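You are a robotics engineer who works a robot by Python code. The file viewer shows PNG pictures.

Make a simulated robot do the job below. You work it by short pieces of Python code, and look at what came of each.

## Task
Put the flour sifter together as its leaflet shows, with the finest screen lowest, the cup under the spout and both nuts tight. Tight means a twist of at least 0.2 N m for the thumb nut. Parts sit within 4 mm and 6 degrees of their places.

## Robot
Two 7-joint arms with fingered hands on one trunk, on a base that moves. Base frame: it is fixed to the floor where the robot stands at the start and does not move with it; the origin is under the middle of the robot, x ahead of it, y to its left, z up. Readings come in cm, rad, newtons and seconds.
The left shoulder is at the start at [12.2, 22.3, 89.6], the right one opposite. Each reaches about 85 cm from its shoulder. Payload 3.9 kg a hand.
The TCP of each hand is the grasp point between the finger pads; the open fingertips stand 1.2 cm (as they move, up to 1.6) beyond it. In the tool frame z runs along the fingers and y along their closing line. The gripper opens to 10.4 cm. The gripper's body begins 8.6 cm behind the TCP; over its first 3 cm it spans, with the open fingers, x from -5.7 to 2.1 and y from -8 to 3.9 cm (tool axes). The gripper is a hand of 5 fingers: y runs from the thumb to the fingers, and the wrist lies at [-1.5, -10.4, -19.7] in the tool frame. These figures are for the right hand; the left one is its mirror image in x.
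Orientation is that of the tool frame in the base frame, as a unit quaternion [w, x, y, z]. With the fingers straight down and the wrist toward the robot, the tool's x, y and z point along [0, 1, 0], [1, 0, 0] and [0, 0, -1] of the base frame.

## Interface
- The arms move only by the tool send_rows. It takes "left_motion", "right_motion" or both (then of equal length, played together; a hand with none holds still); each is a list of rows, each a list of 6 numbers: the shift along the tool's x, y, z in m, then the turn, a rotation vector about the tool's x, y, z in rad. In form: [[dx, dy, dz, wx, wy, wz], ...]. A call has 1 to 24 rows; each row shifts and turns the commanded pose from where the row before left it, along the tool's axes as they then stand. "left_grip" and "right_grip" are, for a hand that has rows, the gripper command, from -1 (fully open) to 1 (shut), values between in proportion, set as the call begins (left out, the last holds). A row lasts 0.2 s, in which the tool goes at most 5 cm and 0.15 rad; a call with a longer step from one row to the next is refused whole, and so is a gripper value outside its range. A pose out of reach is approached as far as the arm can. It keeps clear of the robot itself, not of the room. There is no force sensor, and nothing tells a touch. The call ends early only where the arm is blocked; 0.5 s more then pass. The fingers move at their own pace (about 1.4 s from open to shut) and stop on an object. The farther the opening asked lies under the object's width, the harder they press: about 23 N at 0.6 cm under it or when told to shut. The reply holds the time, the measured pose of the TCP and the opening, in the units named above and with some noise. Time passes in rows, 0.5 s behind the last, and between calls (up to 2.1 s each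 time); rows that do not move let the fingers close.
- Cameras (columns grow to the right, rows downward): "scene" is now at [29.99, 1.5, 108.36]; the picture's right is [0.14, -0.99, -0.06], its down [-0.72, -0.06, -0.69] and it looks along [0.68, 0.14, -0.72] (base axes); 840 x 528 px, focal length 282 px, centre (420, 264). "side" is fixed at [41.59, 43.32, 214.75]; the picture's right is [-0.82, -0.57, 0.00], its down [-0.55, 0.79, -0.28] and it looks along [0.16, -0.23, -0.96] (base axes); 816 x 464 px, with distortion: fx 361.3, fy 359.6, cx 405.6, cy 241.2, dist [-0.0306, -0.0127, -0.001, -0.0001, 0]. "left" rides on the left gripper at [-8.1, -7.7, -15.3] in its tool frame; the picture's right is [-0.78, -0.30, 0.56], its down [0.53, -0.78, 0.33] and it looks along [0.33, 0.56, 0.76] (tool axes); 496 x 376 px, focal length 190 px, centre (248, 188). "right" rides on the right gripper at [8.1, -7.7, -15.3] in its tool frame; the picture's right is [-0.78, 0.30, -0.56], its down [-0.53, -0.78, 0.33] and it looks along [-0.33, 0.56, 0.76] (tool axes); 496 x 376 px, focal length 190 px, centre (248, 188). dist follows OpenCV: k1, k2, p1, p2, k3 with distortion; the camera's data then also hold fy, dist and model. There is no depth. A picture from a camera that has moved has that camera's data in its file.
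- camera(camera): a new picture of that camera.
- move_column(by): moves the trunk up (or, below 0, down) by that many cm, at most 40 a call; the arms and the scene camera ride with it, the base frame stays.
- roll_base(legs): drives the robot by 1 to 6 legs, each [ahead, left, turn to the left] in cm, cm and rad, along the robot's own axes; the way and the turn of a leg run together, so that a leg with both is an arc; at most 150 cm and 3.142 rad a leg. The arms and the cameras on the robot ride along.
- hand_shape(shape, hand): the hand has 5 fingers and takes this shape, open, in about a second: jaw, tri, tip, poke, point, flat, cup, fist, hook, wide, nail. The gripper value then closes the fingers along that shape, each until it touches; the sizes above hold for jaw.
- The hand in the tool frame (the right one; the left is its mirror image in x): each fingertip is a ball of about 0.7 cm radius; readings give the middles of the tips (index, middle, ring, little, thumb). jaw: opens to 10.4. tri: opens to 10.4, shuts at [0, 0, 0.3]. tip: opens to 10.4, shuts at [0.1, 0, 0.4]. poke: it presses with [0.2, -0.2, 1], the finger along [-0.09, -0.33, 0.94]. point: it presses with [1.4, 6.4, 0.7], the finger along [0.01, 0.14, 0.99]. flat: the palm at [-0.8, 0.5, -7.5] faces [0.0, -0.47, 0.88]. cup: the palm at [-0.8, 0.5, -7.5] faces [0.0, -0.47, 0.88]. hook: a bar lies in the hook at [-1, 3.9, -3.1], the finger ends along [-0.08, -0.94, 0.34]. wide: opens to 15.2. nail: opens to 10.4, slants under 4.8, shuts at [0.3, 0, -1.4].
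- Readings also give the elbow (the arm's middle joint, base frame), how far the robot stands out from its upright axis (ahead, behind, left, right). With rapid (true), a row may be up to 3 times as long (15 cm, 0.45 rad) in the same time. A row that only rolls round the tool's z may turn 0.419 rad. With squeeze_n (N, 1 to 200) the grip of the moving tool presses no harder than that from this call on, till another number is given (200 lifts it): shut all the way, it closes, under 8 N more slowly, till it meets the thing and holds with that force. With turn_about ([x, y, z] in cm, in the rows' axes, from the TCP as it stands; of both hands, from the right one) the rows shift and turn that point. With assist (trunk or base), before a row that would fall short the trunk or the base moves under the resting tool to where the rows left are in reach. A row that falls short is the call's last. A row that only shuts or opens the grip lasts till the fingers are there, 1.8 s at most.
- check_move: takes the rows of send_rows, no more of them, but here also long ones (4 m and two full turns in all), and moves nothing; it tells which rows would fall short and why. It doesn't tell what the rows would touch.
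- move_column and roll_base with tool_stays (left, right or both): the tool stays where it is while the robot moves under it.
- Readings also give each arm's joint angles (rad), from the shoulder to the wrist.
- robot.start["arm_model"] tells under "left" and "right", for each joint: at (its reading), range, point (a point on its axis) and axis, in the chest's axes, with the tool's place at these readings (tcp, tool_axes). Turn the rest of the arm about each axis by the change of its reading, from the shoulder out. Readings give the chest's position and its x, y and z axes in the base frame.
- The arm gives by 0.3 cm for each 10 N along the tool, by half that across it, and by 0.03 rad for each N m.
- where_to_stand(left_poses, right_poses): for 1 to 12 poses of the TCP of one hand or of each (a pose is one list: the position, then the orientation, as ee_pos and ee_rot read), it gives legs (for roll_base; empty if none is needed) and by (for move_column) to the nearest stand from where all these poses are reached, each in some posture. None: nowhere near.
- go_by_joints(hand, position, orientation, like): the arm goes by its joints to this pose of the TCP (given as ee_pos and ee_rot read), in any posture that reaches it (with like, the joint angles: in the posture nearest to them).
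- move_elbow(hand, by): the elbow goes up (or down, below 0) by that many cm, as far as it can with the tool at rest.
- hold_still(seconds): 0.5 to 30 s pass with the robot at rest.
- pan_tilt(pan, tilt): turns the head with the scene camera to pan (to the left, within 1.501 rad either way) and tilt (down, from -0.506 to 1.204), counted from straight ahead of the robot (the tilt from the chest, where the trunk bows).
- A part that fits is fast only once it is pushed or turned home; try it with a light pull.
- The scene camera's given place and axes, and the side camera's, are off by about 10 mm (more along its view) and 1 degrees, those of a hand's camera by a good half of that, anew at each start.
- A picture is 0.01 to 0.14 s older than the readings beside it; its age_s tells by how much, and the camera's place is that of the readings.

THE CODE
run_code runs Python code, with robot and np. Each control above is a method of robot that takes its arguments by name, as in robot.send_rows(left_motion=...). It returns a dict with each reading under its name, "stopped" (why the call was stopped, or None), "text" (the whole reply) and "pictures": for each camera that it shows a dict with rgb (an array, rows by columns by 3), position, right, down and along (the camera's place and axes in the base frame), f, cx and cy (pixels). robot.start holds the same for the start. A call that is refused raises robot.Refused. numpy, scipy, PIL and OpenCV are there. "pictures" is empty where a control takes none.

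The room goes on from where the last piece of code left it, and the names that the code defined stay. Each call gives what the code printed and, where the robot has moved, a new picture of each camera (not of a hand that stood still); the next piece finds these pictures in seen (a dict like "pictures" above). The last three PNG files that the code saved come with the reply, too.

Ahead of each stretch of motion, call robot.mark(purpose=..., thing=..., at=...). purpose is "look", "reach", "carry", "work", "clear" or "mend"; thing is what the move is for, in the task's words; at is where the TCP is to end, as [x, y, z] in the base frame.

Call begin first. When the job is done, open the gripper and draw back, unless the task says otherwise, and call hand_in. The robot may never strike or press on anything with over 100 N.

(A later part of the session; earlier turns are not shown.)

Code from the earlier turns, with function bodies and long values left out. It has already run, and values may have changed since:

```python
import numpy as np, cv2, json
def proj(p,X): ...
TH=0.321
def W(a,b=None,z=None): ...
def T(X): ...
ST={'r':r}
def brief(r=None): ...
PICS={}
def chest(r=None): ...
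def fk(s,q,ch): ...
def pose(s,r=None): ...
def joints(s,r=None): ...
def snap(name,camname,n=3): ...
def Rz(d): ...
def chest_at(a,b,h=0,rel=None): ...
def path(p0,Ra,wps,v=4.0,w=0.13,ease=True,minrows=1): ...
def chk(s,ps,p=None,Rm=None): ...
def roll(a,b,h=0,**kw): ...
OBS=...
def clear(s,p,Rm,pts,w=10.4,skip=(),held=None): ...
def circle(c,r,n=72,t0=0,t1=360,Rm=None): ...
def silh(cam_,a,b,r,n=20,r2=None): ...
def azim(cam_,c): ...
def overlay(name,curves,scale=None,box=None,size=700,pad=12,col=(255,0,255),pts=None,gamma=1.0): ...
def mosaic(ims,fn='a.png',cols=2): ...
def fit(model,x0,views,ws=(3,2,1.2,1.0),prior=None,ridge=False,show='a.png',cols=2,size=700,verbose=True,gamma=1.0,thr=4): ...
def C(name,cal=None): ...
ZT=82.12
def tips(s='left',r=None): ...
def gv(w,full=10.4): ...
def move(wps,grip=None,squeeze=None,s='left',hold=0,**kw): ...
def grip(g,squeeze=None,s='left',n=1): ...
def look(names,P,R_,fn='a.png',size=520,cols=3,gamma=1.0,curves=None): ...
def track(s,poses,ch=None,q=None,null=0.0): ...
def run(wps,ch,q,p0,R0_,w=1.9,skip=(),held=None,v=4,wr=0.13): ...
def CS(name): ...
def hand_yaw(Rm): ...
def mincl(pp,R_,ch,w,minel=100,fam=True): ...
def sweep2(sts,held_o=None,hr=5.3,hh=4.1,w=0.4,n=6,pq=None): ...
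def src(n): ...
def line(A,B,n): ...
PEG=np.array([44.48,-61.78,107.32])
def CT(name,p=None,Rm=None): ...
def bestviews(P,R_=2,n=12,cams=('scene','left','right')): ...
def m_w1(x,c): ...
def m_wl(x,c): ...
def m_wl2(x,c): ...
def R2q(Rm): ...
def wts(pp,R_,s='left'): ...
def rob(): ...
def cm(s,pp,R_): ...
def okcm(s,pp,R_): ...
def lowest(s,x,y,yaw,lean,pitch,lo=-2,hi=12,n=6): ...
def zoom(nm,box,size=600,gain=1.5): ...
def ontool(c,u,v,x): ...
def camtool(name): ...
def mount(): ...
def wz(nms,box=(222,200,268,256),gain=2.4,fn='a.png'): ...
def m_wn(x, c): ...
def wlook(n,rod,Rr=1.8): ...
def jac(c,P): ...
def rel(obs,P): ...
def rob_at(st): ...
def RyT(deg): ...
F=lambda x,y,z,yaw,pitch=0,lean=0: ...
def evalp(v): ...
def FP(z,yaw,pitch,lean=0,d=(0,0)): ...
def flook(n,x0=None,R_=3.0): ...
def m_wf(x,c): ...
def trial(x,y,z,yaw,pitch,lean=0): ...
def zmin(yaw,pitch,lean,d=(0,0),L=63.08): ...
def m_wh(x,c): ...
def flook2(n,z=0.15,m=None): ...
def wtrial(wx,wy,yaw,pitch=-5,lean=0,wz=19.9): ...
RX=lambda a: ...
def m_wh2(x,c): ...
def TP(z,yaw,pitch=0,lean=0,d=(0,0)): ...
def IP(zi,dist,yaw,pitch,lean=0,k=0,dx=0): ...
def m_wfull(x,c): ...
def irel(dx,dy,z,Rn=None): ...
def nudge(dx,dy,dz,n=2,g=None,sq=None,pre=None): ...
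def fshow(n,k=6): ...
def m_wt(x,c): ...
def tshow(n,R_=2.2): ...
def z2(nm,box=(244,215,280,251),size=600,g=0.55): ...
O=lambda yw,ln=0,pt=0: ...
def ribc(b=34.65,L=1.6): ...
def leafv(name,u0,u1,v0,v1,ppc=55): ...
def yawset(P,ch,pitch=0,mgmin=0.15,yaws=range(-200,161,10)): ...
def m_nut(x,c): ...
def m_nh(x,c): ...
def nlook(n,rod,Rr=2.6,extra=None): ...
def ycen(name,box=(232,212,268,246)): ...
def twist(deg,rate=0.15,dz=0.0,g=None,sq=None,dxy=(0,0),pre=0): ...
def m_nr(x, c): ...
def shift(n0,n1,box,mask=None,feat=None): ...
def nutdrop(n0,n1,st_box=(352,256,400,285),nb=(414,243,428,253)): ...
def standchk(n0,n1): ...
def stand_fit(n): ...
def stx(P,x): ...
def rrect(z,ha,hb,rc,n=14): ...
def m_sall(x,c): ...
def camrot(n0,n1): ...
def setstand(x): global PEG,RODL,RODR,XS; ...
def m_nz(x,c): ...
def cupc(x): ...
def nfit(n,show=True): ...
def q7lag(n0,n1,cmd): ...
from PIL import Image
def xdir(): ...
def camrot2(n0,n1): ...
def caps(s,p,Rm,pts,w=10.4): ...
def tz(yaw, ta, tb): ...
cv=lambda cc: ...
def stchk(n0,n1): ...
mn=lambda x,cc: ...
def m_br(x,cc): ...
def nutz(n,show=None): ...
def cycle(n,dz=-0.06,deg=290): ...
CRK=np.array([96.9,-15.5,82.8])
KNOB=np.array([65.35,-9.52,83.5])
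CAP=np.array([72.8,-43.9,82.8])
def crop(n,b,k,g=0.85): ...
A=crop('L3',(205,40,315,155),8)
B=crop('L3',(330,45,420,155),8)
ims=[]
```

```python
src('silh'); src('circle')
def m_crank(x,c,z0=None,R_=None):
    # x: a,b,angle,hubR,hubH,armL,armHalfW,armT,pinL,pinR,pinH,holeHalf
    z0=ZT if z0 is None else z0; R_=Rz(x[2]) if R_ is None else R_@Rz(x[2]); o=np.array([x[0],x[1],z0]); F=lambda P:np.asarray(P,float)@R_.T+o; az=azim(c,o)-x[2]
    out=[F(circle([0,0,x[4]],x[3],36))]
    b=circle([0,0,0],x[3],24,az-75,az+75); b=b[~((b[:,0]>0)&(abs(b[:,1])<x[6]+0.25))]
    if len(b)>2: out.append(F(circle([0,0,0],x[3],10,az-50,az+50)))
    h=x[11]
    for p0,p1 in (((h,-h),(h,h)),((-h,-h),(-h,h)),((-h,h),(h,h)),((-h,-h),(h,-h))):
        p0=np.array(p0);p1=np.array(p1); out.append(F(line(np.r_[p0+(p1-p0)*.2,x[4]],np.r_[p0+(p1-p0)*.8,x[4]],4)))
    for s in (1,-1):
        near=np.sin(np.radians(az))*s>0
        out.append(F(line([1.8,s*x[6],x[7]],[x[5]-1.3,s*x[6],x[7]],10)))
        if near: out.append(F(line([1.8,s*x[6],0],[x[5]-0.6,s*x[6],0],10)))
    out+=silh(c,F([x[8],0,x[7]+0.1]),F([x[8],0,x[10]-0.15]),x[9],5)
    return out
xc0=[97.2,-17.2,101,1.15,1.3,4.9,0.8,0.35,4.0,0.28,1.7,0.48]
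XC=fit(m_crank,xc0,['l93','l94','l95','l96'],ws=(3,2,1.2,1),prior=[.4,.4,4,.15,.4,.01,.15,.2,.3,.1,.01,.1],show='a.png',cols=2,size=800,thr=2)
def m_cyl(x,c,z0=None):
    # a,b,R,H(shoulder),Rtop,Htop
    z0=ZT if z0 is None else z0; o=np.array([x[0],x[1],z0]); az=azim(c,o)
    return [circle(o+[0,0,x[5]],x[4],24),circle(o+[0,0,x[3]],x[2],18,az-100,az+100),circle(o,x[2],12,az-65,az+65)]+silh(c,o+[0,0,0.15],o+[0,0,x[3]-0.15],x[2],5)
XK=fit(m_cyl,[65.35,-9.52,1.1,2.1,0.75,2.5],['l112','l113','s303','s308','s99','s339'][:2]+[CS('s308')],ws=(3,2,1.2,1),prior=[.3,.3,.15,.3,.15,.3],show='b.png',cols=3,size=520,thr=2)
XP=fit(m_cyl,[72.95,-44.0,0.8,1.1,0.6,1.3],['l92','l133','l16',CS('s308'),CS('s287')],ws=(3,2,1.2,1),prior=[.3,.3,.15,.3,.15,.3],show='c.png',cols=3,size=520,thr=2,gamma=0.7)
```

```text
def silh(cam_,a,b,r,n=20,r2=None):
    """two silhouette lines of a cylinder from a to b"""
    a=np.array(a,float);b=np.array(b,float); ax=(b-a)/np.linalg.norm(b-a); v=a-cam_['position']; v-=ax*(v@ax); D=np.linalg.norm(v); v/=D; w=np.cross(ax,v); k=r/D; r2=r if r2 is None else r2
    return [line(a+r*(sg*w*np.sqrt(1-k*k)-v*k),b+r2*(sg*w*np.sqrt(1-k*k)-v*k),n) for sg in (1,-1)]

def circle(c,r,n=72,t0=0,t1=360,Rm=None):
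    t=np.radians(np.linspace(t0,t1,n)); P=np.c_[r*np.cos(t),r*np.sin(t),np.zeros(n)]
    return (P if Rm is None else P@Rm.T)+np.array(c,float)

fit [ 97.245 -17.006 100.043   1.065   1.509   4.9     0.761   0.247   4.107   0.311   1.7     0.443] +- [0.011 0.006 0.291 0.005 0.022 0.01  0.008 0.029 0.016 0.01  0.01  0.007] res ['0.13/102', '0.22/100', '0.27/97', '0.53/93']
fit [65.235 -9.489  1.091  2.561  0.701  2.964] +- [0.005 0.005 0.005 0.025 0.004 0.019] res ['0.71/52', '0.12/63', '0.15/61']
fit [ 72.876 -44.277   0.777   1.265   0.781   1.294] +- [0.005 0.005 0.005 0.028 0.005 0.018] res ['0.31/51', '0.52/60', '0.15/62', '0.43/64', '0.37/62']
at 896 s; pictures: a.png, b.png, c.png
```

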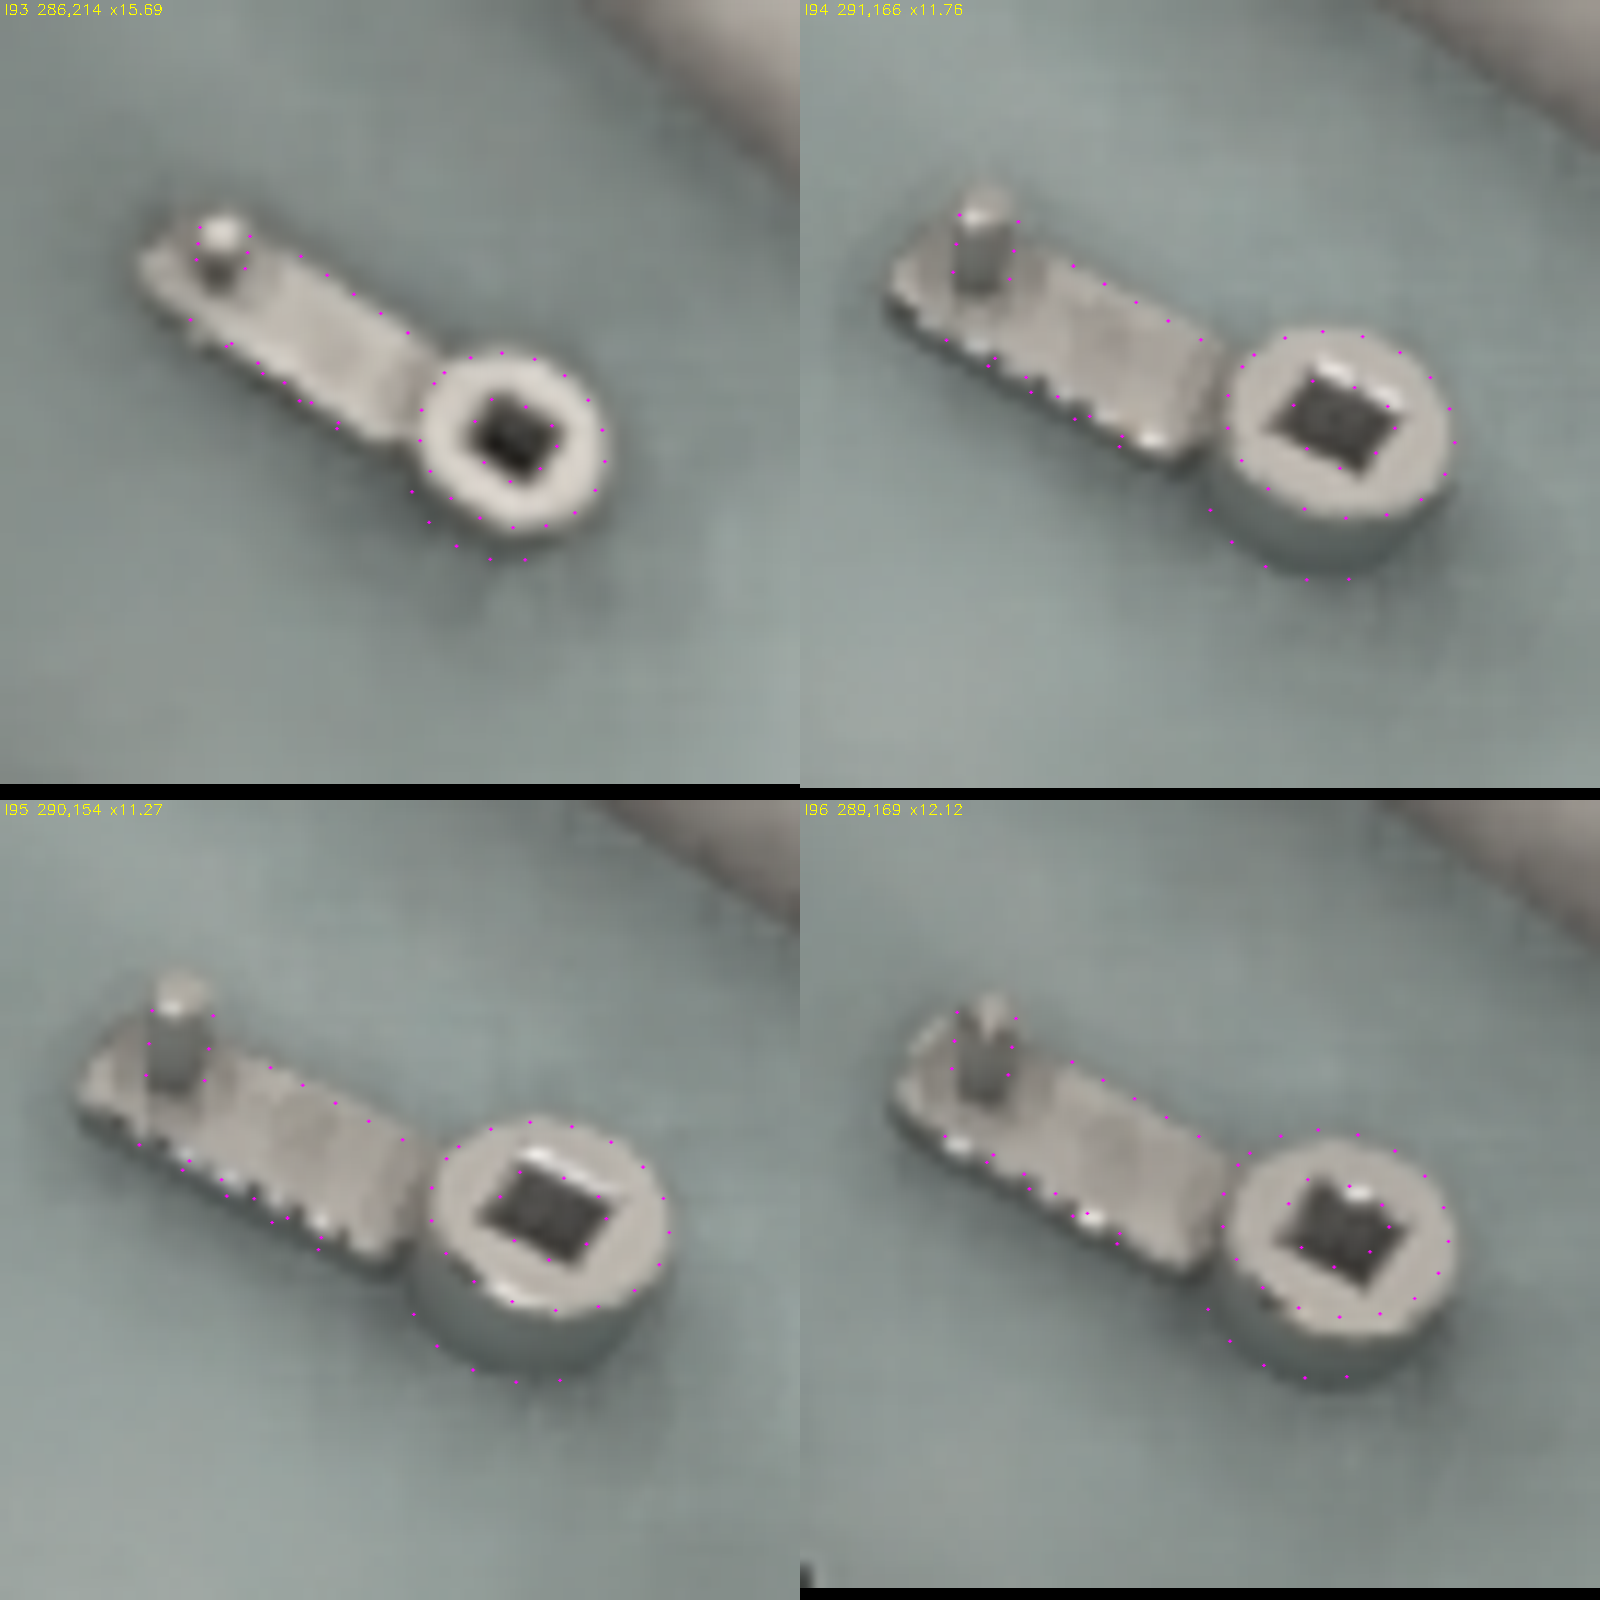

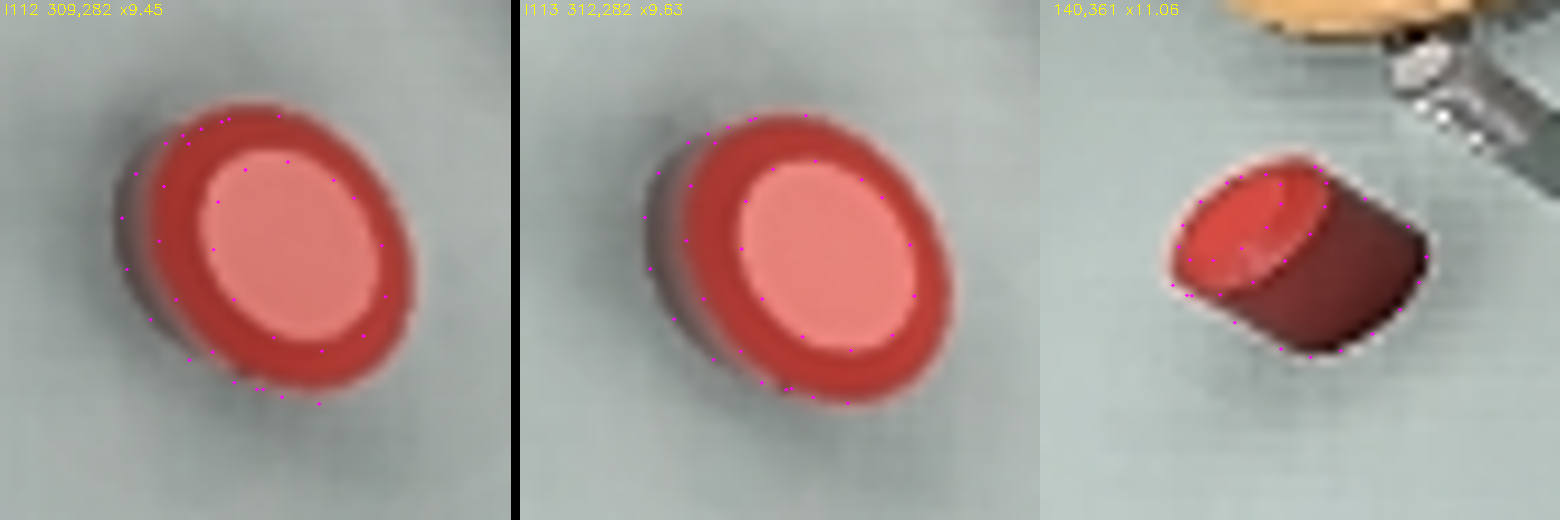

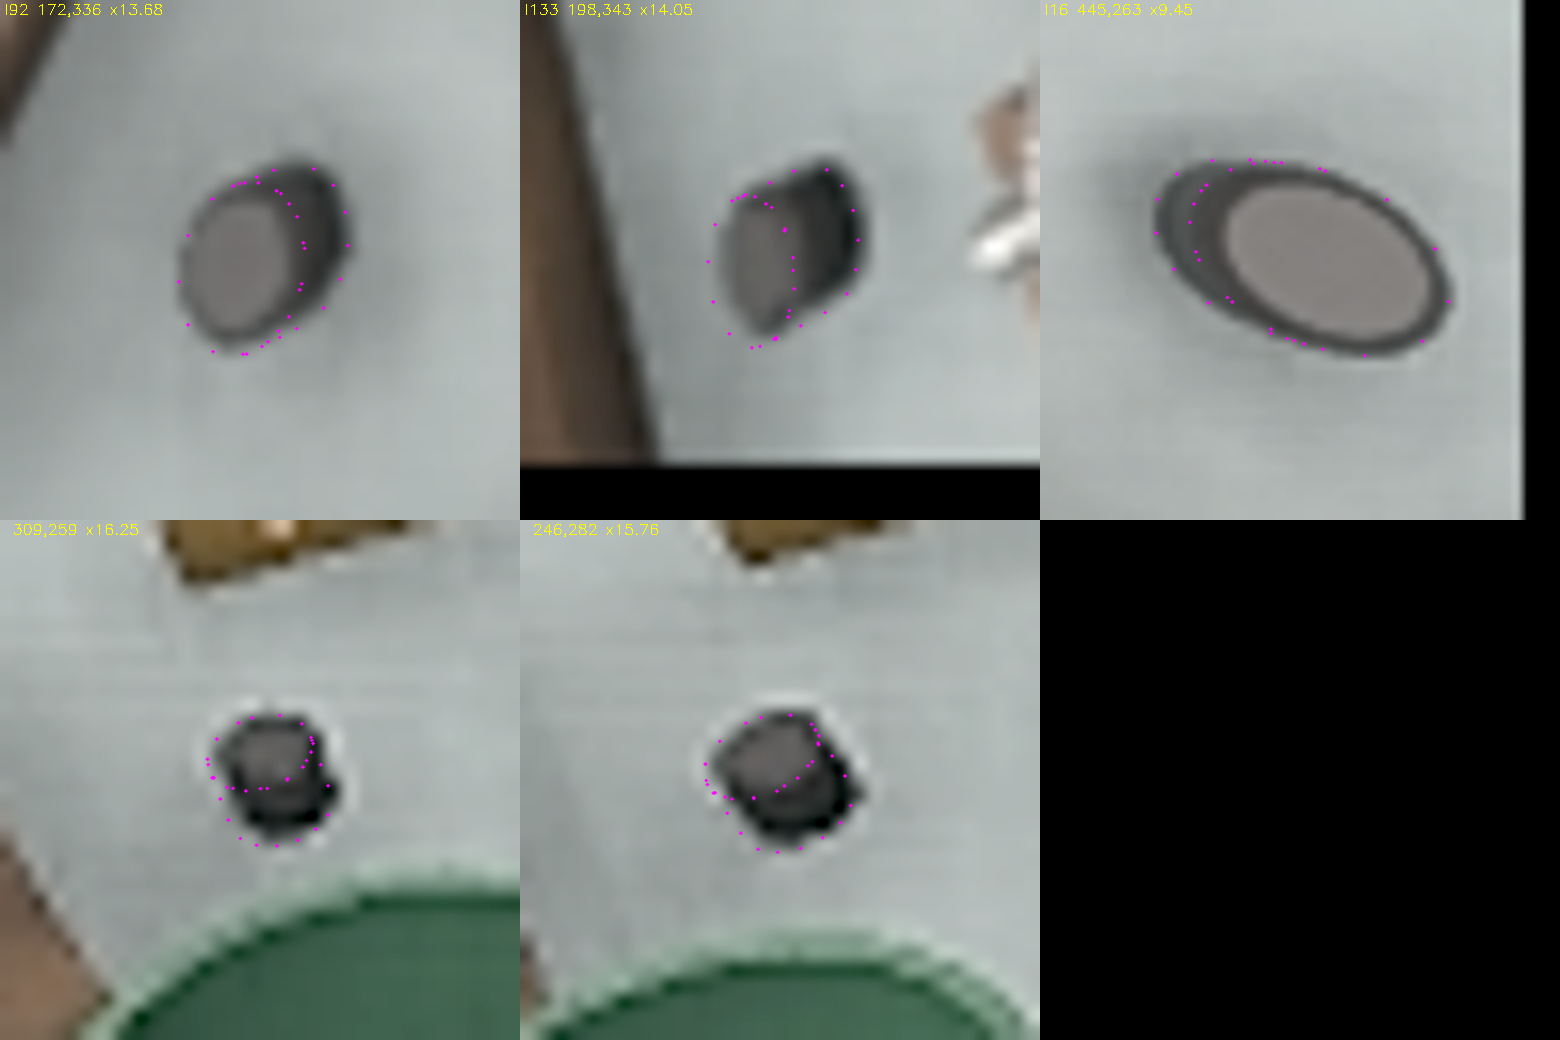

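```python
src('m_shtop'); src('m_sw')
names=['l308','l309','l313','l324','l325','l326','l331','l335','l339']
look(names,PEG-[0,0,1.3],1.6,size=520,cols=3,fn='a.png',gamma=0.75)
look(['l313','l325','l339','s308'],np.array([PEG[0],PEG[1],100]),5.2,size=800,cols=2,fn='b.png',gamma=0.55)
```

```text
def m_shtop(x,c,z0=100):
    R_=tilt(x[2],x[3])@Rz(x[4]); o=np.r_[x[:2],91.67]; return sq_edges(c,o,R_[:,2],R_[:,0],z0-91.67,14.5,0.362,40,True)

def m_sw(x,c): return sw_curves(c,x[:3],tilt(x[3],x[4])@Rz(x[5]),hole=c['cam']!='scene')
at 896 s; pictures: a.png, b.png
```

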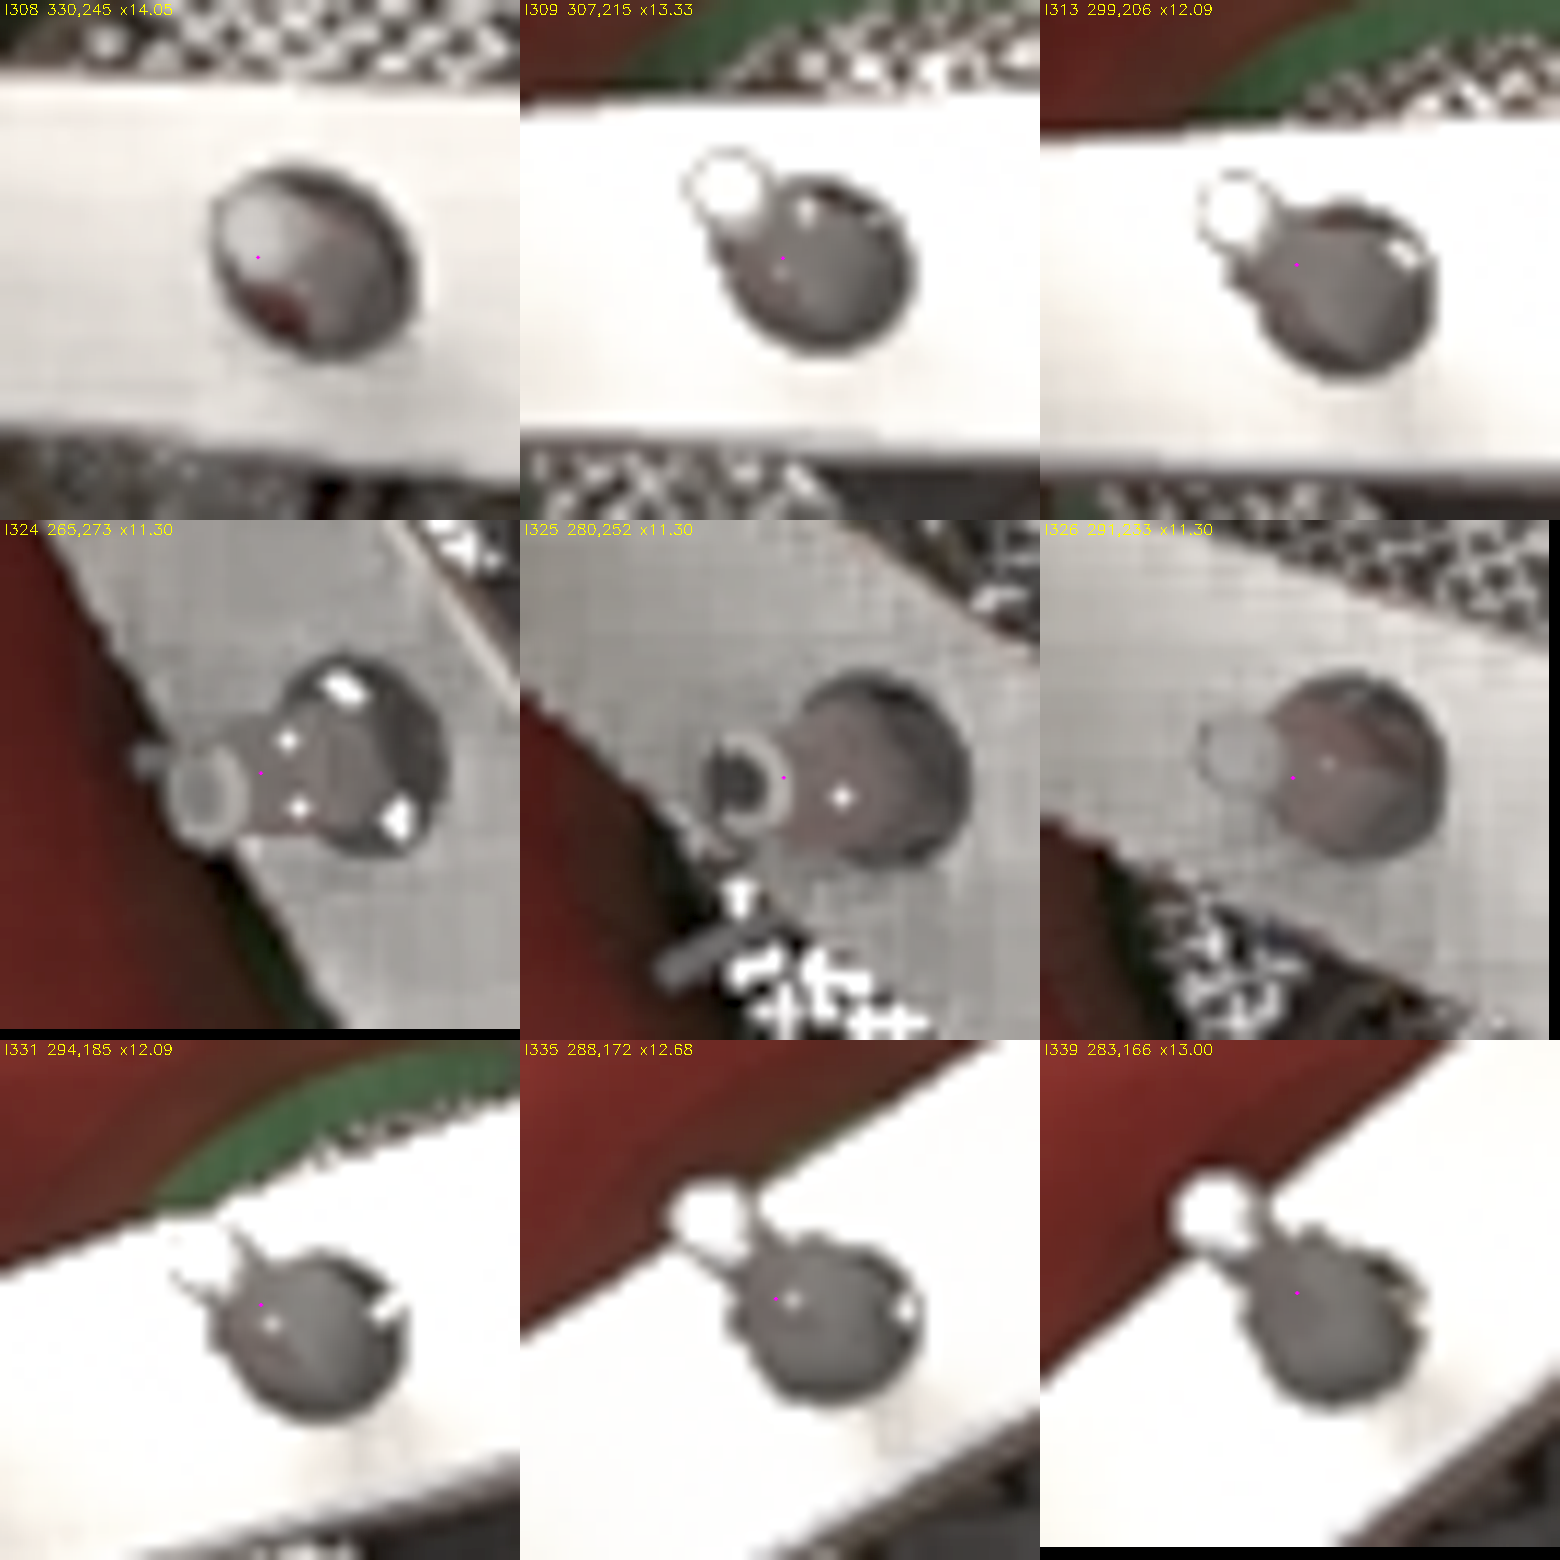

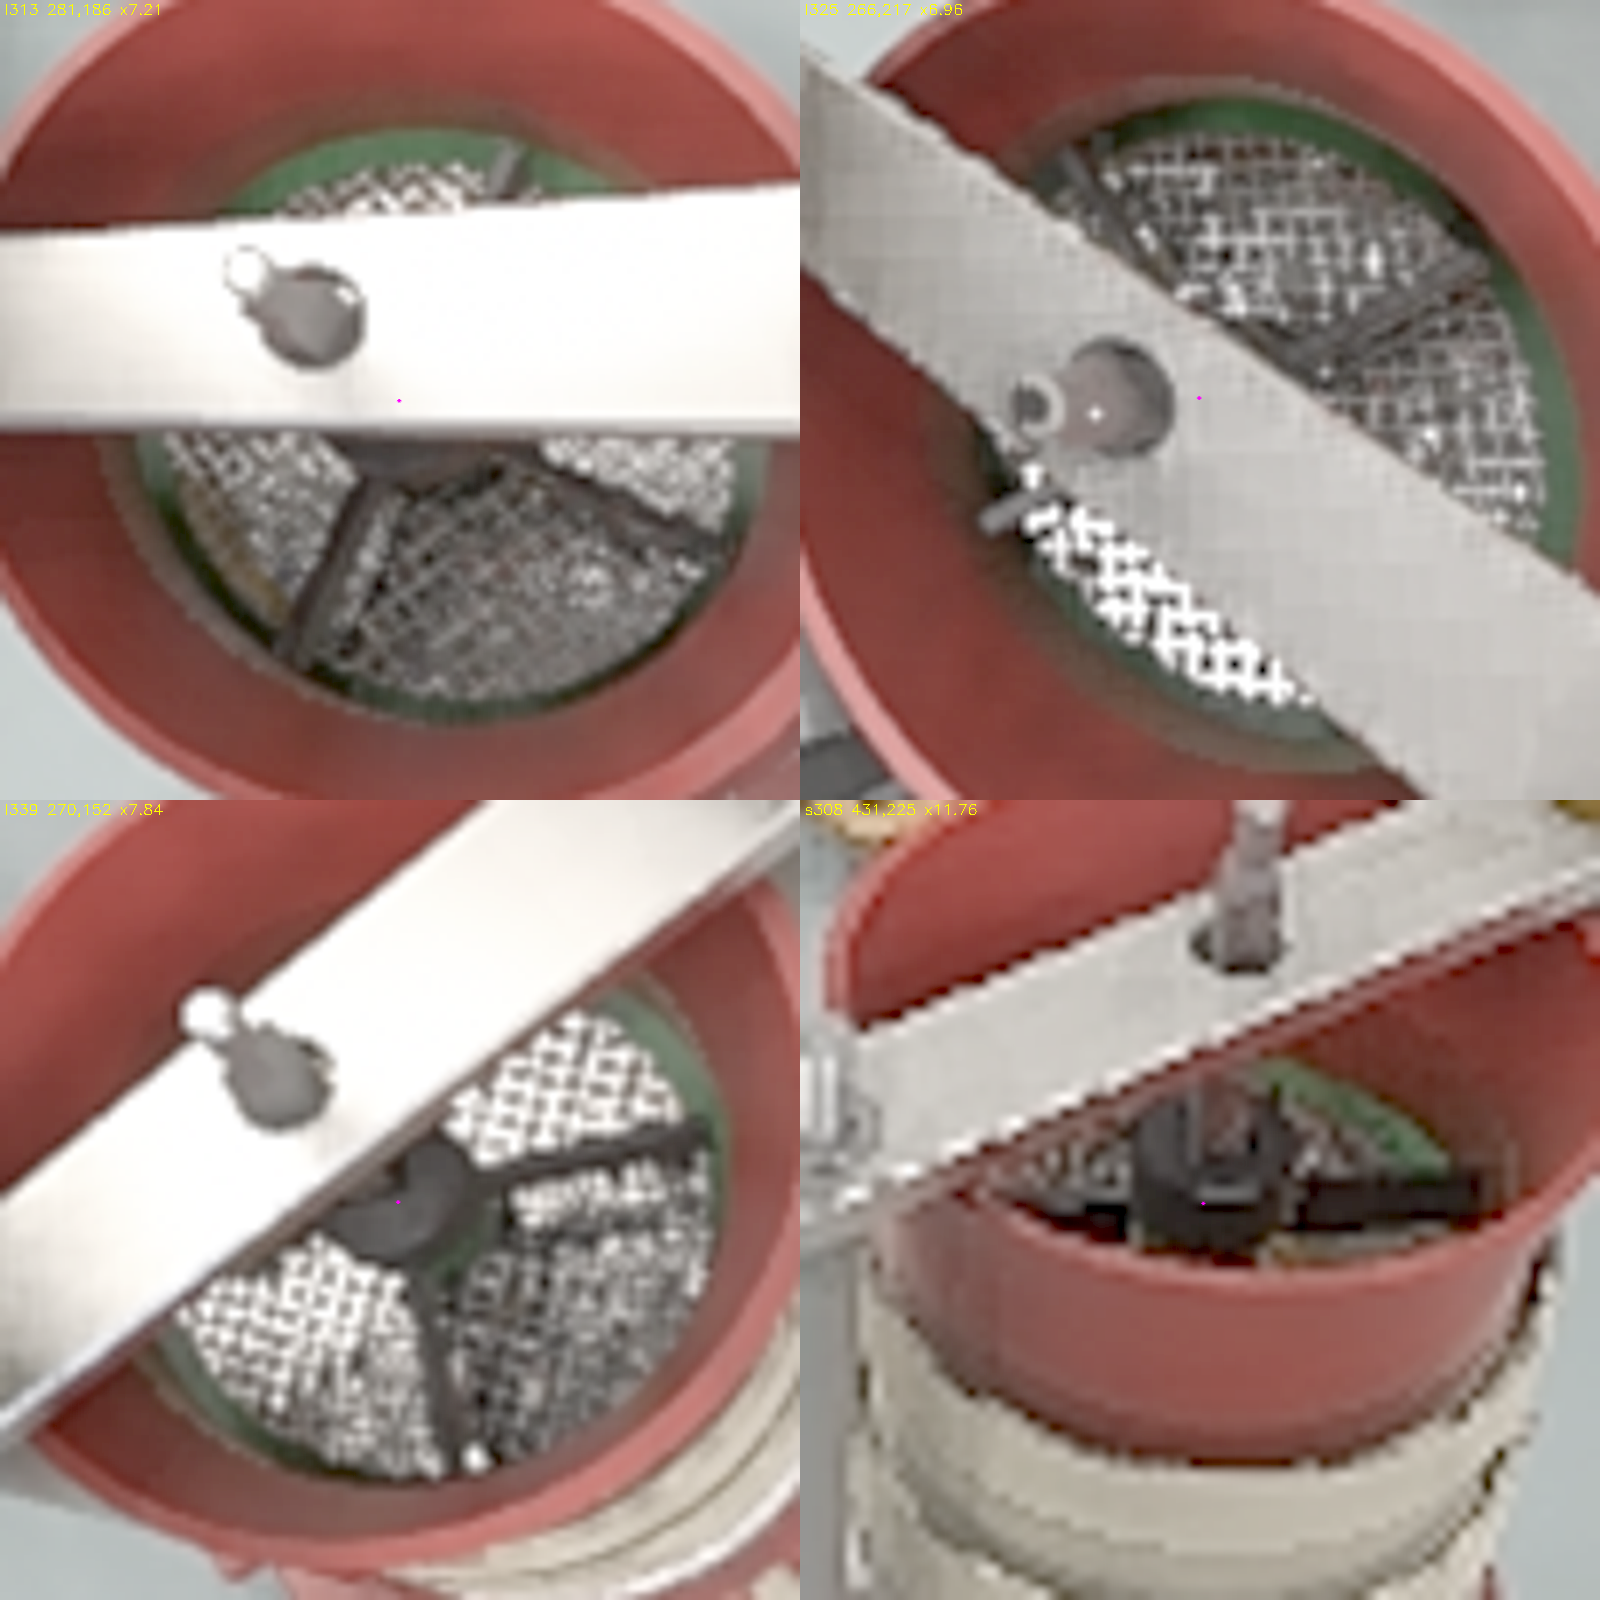

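```python
def sqcv(o,ang,z0=104.85,z1=106.35):
    return [line(np.r_[o[:2],z0]+Rz(ang+45+90*k)@[0.512,0,0],np.r_[o[:2],z1]+Rz(ang+45+90*k)@[0.512,0,0],5) for k in range(4)]
def m_peg(x,c): return [circle([x[0],x[1],107.3],0.28,20)]
def m_hole(x,c): return [circle([x[0],x[1],104.81],x[2],20,azim(c,PEG)-110,azim(c,PEG)+110)]
ims=[]
for n in ('l339','l335','l324','l326'):
    c=C(n); xp=fit(m_peg,PEG[:2],[c],ws=(3,2,1.2),prior=[.3,.3],show=None,verbose=False); xh=fit(m_hole,np.r_[PEG[:2],0.65],[c],ws=(3,2,1.2),prior=[.3,.3,.1],show=None,verbose=False); print(n,xp.round(2),xh.round(2))
    u=proj(c,PEG-[0,0,1.3]); ims.append(overlay(n,sqcv(xp,-33.6)+m_peg(xp,c),box=(u[0]-15,u[1]-15,u[0]+17,u[1]+17),size=600,gamma=1.0))
mosaic(ims,'a.png',2)
HUB=np.array([97.25,-17.0,ZT]); KNOB=np.array([65.25,-9.48,ZT]); CAP=np.array([72.88,-44.25,ZT])
x,y,h=ST['r']['robot x, y, heading']; cur=(*T([x,y,0])[:2],h-TH)
for st in [cur,(14,-30,-0.66),(16,-34,-0.66)]:
    ch=chest_at(*st); print('stance',np.round(st,2))
    for yw in (-10,0,10): print(' crank',yw,mincl(HUB+[0,0,1.45],O(yw),ch,3.4))
    for yw in (134,162,200): print(' peg',yw,mincl(PEG*[1,1,0]+[0,0,106.3],O(yw),ch,2))
    print(' peg yaws',yawset(PEG+[0,0,1.5],ch,yaws=range(-120,241,10)))
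```

```text
l339 [ 43.88 -61.95] [ 43.9  -62.     0.65]
l335 [ 43.82 -61.98] [ 43.85 -62.09   0.65]
l324 [ 43.82 -62.08] [ 43.76 -62.04   0.62]
l326 [ 43.79 -61.96] [ 43.89 -62.01   0.69]
stance [ 11.39 -27.47  -0.65]
 crank -10 None
 crank 0 (2.21, 0.42, [1.49, 0.82, -1.9, 0.57, -1.59, 0.69, -2.58], [59.0, -7.0, 112.0], '0.9 palmI-wallB')
 crank 10 (2.38, 0.52, [1.23, 0.76, -1.02, 0.56, -2.34, 0.94, -2.44], [58.0, -8.0, 107.0], '0.9 palmI-wallB')
 peg 134 None
 peg 162 None
 peg 200 (0.69, 0.11, [2.23, -0.11, -2.45, 1.01, 0.16, 1.3, 1.47], [46.0, -31.0, 133.0], '0.3 ring-bridge')
 peg yaws [(-120, 10), (180, 240)]
stance [ 14.   -30.    -0.66]
 crank -10 (1.44, 0.3, [1.56, 1.03, -1.97, 0.85, -1.56, 0.6, -2.71], [61.0, -4.0, 113.0], '0.6 palmL-wallB')
 crank 0 (2.45, 0.62, [1.55, 1.02, -1.94, 0.88, -1.78, 0.68, -2.38], [61.0, -4.0, 113.0], '0.9 palmI-wallB')
 crank 10 (2.38, 0.57, [1.15, 0.98, -1.1, 0.88, -2.29, 0.99, -2.28], [60.0, -4.0, 107.0], '0.9 palmI-wallB')
 peg 134 None
 peg 162 (1.15, 0.28, [2.04, -0.12, -2.05, 0.86, -0.31, 1.72, 1.21], [50.0, -37.0, 128.0], '0.3 thumb-shaft')
 peg 200 (0.65, 0.1, [2.35, -0.05, -2.46, 1.26, 0.2, 1.17, 1.45], [48.0, -32.0, 136.0], '0.3 ring-bridge')
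 peg yaws [(-120, 20), (160, 240)]
stance [ 16.   -34.    -0.66]
 crank -10 (1.53, 0.33, [1.63, 1.16, -2.06, 1.0, -1.59, 0.56, -2.68], [61.0, -4.0, 115.0], '0.6 palmL-wallB')
 crank 0 (2.45, 0.65, [1.51, 1.17, -1.85, 1.04, -1.88, 0.7, -2.35], [61.0, -3.0, 113.0], '0.9 palmI-wallB')
 crank 10 (2.38, 0.57, [1.01, 1.11, -0.99, 1.05, -2.29, 1.0, -2.26], [60.0, -4.0, 107.0], '0.9 palmI-wallB')
 peg 134 (0.83, 0.19, [2.18, -0.18, -2.21, 1.02, -0.25, 1.81, 0.77], [49.0, -41.0, 131.0], '0.2 thumb-shaft')
 peg 162 (1.58, 0.43, [2.11, 0.02, -2.02, 1.18, -0.32, 1.57, 1.28], [54.0, -37.0, 130.0], '0.3 thumb-shaft')
 peg 200 (0.78, 0.15, [2.43, 0.05, -2.42, 1.5, 0.16, 1.06, 1.47], [50.0, -32.0, 138.0], '0.3 ring-bridge')
 peg yaws [(-120, 40), (140, 240)]
at 896 s; pictures: a.png
```

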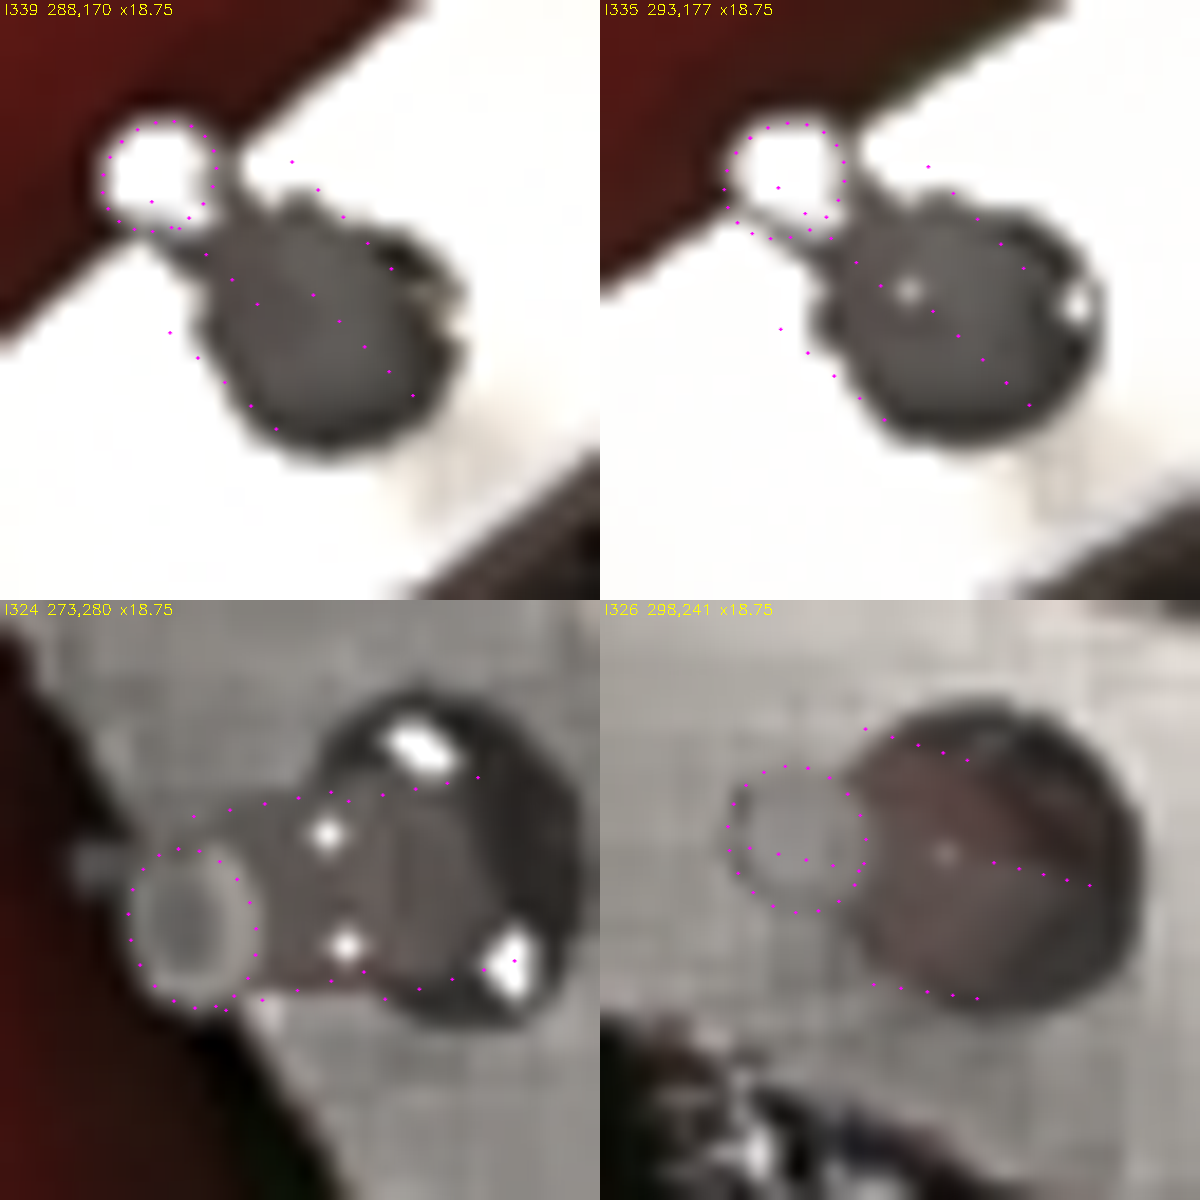

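```python
PEG=np.array([43.78,-61.98,107.32]); PIN=PEG*[1,1,0]+Rz(-95.6)@[4.05,0,0]+[0,0,106.7]
for st in [(16,-35,-0.66),(16,-37,-0.66),(15,-38,-0.66),(16,-38,-0.55)]:
    ch=chest_at(*st); print('stance',np.round(st,2))
    for yw in (-2,6): print(' crank',yw,mincl(HUB+[0,0,1.45],O(yw),ch,3.4))
    for yw in (134,200): print(' peg',yw,mincl(PEG*[1,1,0]+[0,0,106.3],O(yw),ch,2))
    print(' peg yaws',yawset(PEG+[0,0,1.5],ch,yaws=range(-120,241,10),mgmin=0.08),'pin yaws',yawset(PIN+[0,0,3],ch,yaws=range(-120,241,10),mgmin=0.08))
    print(' knob yaws',yawset(KNOB+[0,0,2],ch,yaws=range(-120,241,10)),'cap yaws',yawset(CAP+[0,0,1],ch,yaws=range(-120,241,10)))
for k in ['rack','rack2','ghopper','rollers','tray','wdisc','grodR','grodL','gbase']:
    P,ro=OBS[k]; print(k,P.min(0).round(1),P.max(0).round(1),ro)
```

```text
stance [ 16.   -35.    -0.66]
 crank -2 (2.39, 0.51, [1.63, 1.17, -2.05, 1.03, -1.75, 0.62, -2.42], [61.0, -4.0, 115.0], '0.9 palmM-wallB')
 crank 6 (2.4, 0.58, [0.92, 1.11, -0.85, 1.04, -2.28, 0.98, -2.4], [59.0, -4.0, 106.0], '0.9 palmI-wallB')
 peg 134 (0.97, 0.22, [2.21, -0.16, -2.22, 1.08, -0.24, 1.79, 0.76], [49.0, -41.0, 132.0], '0.3 index-bridge')
 peg 200 (0.72, 0.13, [2.45, 0.06, -2.44, 1.54, 0.17, 1.05, 1.45], [50.0, -32.0, 138.0], '0.3 ring-bridge')
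 peg yaws [(-120, 70), (120, 240)] pin yaws [(-120, 40), (150, 240)]
 knob yaws [(-120, 0), (50, 240)] cap yaws [(-120, -80), (-60, 240)]
stance [ 16.   -37.    -0.66]
 crank -2 (2.39, 0.51, [1.55, 1.21, -1.93, 1.01, -1.76, 0.63, -2.49], [60.0, -5.0, 114.0], '0.9 palmM-wallB')
 crank 6 (2.4, 0.5, [1.64, 1.18, -2.07, 1.03, -1.84, 0.67, -2.24], [61.0, -6.0, 115.0], '0.9 palmI-wallB')
 peg 134 (1.13, 0.28, [2.27, -0.11, -2.25, 1.2, -0.21, 1.73, 0.75], [49.0, -41.0, 134.0], '0.3 index-bridge')
 peg 200 (0.83, 0.17, [2.46, 0.14, -2.4, 1.62, 0.1, 1.02, 1.49], [52.0, -32.0, 139.0], '0.3 ring-bridge')
 peg yaws [(-120, 240)] pin yaws [(-120, 50), (140, 240)]
 knob yaws [(-120, 10), (40, 240)] cap yaws [(-120, -80), (-60, 240)]
stance [ 15.   -38.    -0.66]
 crank -2 (2.13, 0.41, [1.64, 1.17, -2.12, 0.93, -1.58, 0.57, -2.59], [60.0, -7.0, 115.0], '0.9 palmM-wallB')
 crank 6 (2.4, 0.52, [0.97, 1.14, -0.92, 0.96, -2.18, 0.91, -2.48], [58.0, -7.0, 107.0], '0.9 palmI-wallB')
 peg 134 (1.16, 0.28, [2.28, -0.09, -2.28, 1.24, -0.21, 1.72, 0.72], [49.0, -41.0, 134.0], '0.3 index-bridge')
 peg 200 (0.73, 0.13, [2.47, 0.16, -2.43, 1.63, 0.11, 1.03, 1.46], [51.0, -33.0, 139.0], '0.3 ring-bridge')
 peg yaws [(-120, 240)] pin yaws [(-120, 50), (130, 240)]
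 knob yaws [(-120, 240)] cap yaws [(-120, -80), (-60, 240)]
stance [ 16.   -38.    -0.55]
 crank -2 (2.1, 0.4, [1.61, 1.01, -2.08, 0.87, -1.57, 0.59, -2.6], [60.0, -7.0, 114.0], '0.9 palmM-wallB')
 crank 6 (2.4, 0.52, [1.14, 1.0, -1.1, 0.89, -2.18, 0.91, -2.49], [58.0, -7.0, 107.0], '0.9 palmI-wallB')
 peg 134 (0.94, 0.21, [2.22, -0.19, -2.16, 1.13, -0.27, 1.79, 0.75], [48.0, -41.0, 132.0], '0.3 index-bridge')
 peg 200 (0.9, 0.19, [2.44, 0.04, -2.37, 1.55, 0.15, 1.07, 1.43], [49.0, -33.0, 138.0], '0.3 ring-bridge')
 peg yaws [(-120, 70), (120, 240)] pin yaws [(-120, 30), (150, 240)]
 knob yaws [(-120, 240)] cap yaws [(-120, -80), (-60, 240)]
rack [ 70.2 -29.5  84. ] [ 78.7 -24.9  94.2] 0.8
rack2 [ 68. -41.  84.] [ 80.5 -22.5  89.5] 0.3
ghopper [ 56.5 -46.   85.5] [ 65.1 -37.4  88.1] 0.2
rollers [ 64. -59.  86.] [ 73.5 -48.5  86. ] 0.3
tray [ 85. -30.  86.] [ 97.  -22.5  86. ] 0.2
wdisc [ 69.  -17.8  83. ] [79.  -7.8 84. ] 0.5
grodR [ 58.  -32.1  84. ] [ 58.  -32.1  98.4] 0.4
grodL [ 53.7 -18.2  84. ] [ 53.7 -18.2  98.4] 0.4
gbase [ 49. -32.  85.] [ 62. -18.  85.] 0.5
at 896 s; pictures: none, as the robot has not moved
```

```python
STF=(16,-37,-0.66)
p,Rm=pose('left'); q=joints('left'); ch=chest(); Rl=O(-10)
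wl=[(p+[0,0,2.5],Rm),(p+[0.5,1.5,5.5],Rl)]
q1,(p1,R1),s_=run(wl,ch,q,p,Rm,w=3.8,skip=('rodL','bridge')); print(s_)
sweep2([STF],w=3.8,n=4,pq=(p1,R1,q1))
robot.mark(purpose='clear',thing='second thumb nut',at=W(*p1).tolist())
move(wl,v=2.5)
robot.mark(purpose='reach',thing='crank',at=W(HUB[0],HUB[1],83.6).tolist())
r=roll(*STF); print(r['stopped']); brief()
snap('s340','scene',8); snap('l340','left',6)
p,Rm=pose('left'); q=joints('left'); ch=chest(); RC=O(-2); pg=HUB+[0,0,1.45]-RC@[0,0.1,0]
wps=[(np.array([72,-41,110]),Rm),(np.array([90,-21.5,101]),RC),(pg+[-1.3,-0.3,8],RC),(pg+[-0.6,0,3.3],RC)]
qe,(pe,Re),s_=run(wps,ch,q,p,Rm,w=3.4); print(s_)
ps=path(p,Rm,wps); tk=track('left',ps,ch,q); print([('%.1f %s-%s'%clear('left',pp,R_,t[2],3.4)[0]) for (pp,R_),t in zip(ps,tk)]); print(chk('left',ps))
qg,_,s_=run([(pg,RC)],ch,qe,pe,Re,w=3.4); print(s_,[('%.1f %s-%s'%c) for c in clear('left',pg,RC,fk('left',qg,ch)[2],3.4) if 'wall' not in c[2]][:4])
```

```text
n2 err0.000 mg0.33(j6) q6 1.62..1.68 dq0.06 cl 3.8 index-hopper qend [ 2.26  0.17 -1.74  1.77 -1.55  1.68 -1.16] el [ 50. -24. 135.]
(13,-31,-0.65) leg 65 tcp [ 46. -57. 111.] 3.2 thumb-rodL
(14,-34,-0.66) leg 62 tcp [ 48. -60. 111.] 3.4 thumb-shaft
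(16,-37,-0.66) leg 58 tcp [ 49. -63. 111.] 3.5 thumb-shaft
None
t 899.0 robot a,b [ 16.045 -36.908] h -0.343 trunk [-27.2, 12.0] out [47.9, 38.4, 31.4, 40.5] head [-0.002, 0.749]
  left T [ 48.974 -63.348 111.42 ] w 3.81 tri q [2.264, 0.173, -1.737, 1.782, -1.545, 1.686, -1.157] elbowT [ 54.601 -34.51  134.9  ]
  right T [ -5.118 -57.734  34.5  ] w 10.37 jaw q [-0.223, 0.372, -0.656, 0.731, 0.445, -0.468, 0.572] elbowT [ -7.642 -60.193  85.23 ]
n21 err0.000 mg0.33(j6) q6 0.66..1.68 dq0.13 cl 1.6 palmM-wallB qend [ 1.8   1.24 -2.17  1.1  -1.73  0.66 -2.46] el [ 60.  -4. 117.]
['4.6 thumb-shaft', '6.6 thumb-hopper', '8.4 thumb-hopper', '11.1 thumb-hopper', '14.3 thumb-hopper', '17.5 thumb-bridge', '17.6 upper-grodL', '17.0 thumb-grodR', '16.8 upper-grodL', '15.2 ring-rack', '13.3 ring-rack', '11.5 thumb-rack', '10.2 thumb-rack', '9.3 thumb-rack', '9.1 thumb-rack', '8.4 palmM-wallB', '6.2 palmM-wallB', '4.0 palmM-wallB', '2.5 palmM-wallB', '1.8 palmM-wallB', '1.6 palmM-wallB']
every row is in reach
n1 err0.000 mg0.39(j3) q6 0.57..0.57 dq0.10 cl 1.0 palmM-wallB qend [ 1.7   1.19 -2.18  1.02 -1.67  0.57 -2.47] el [ 61.  -6. 115.] ['3.6 fore-leafBs', '3.7 fore-leafB', '4.3 index-tray', '4.4 thumb-tray']
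at 899 s; pictures: scene, right, left, side
```

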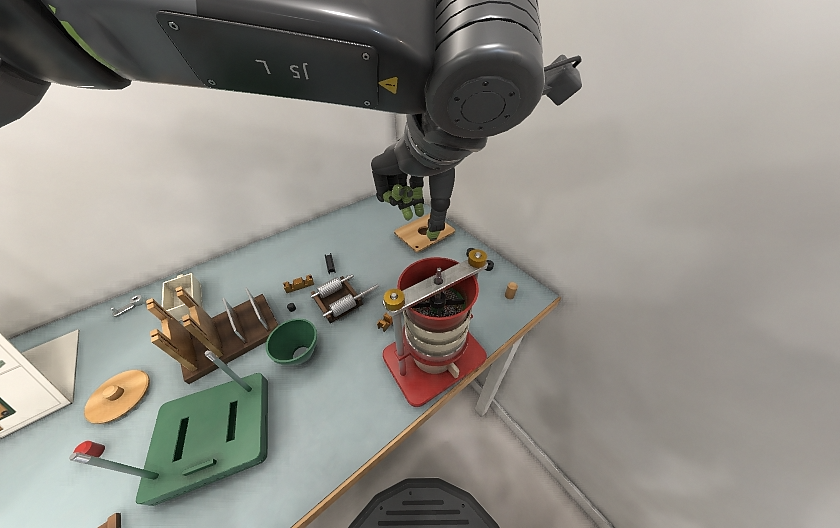

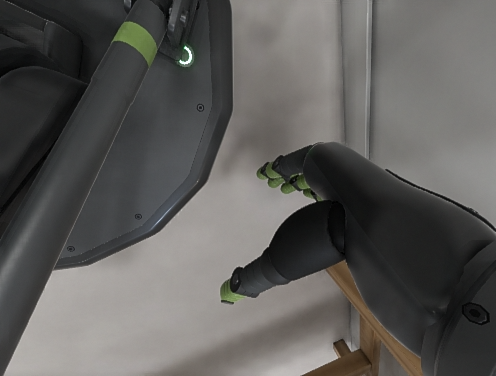

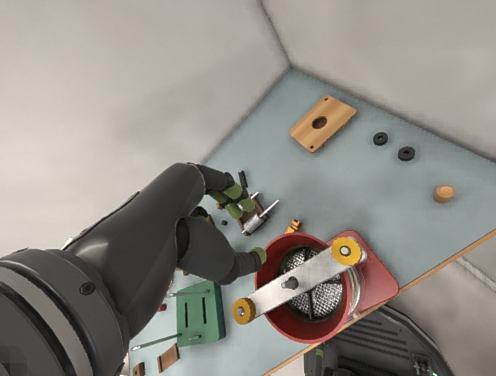

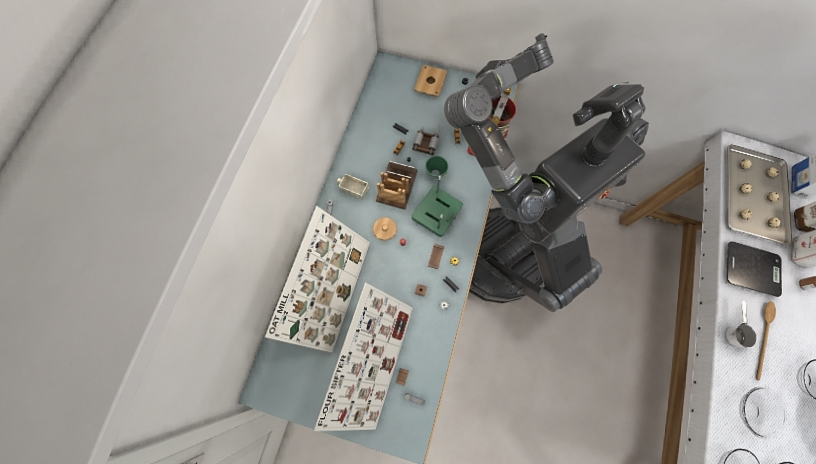

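```python
r=move(wps,grip=gv(3.4)); print(r['stopped'],pose('left')[0].round(2),wps[-1][0].round(2),joints('left').round(2),T(r['left_elbow']))
snap('s341','scene',8); snap('l341','left',10); c=CT('l341')
def mc(x,cc): return m_crank(np.r_[x[:3],XC[3],x[3],XC[5:7],x[4],XC[8:]],cc)
xc=fit(mc,np.r_[XC[:3],1.45,0.35],[c],ws=(3,2,1.2,1),prior=[.4,.4,3,.15,.1],show='a.png',size=900,cols=1,thr=2)
look(['s341'],HUB+[0,0,2],9,size=800,cols=1,fn='b.png',curves=lambda cc:mc(xc,cc)+[tips()])
```

```text
None [ 96.76 -17.06  87.16] [ 96.55 -17.    86.87] [ 1.75  1.26 -2.08  1.12 -1.78  0.68 -2.45] [ 59.691  -3.797 116.2  ]
fit [ 97.215 -17.09  101.722   1.535   0.426] +- [0.013 0.013 0.361 0.03  0.041] res ['0.21/85']
at 904 s; pictures: scene, left, side, a.png, b.png
```

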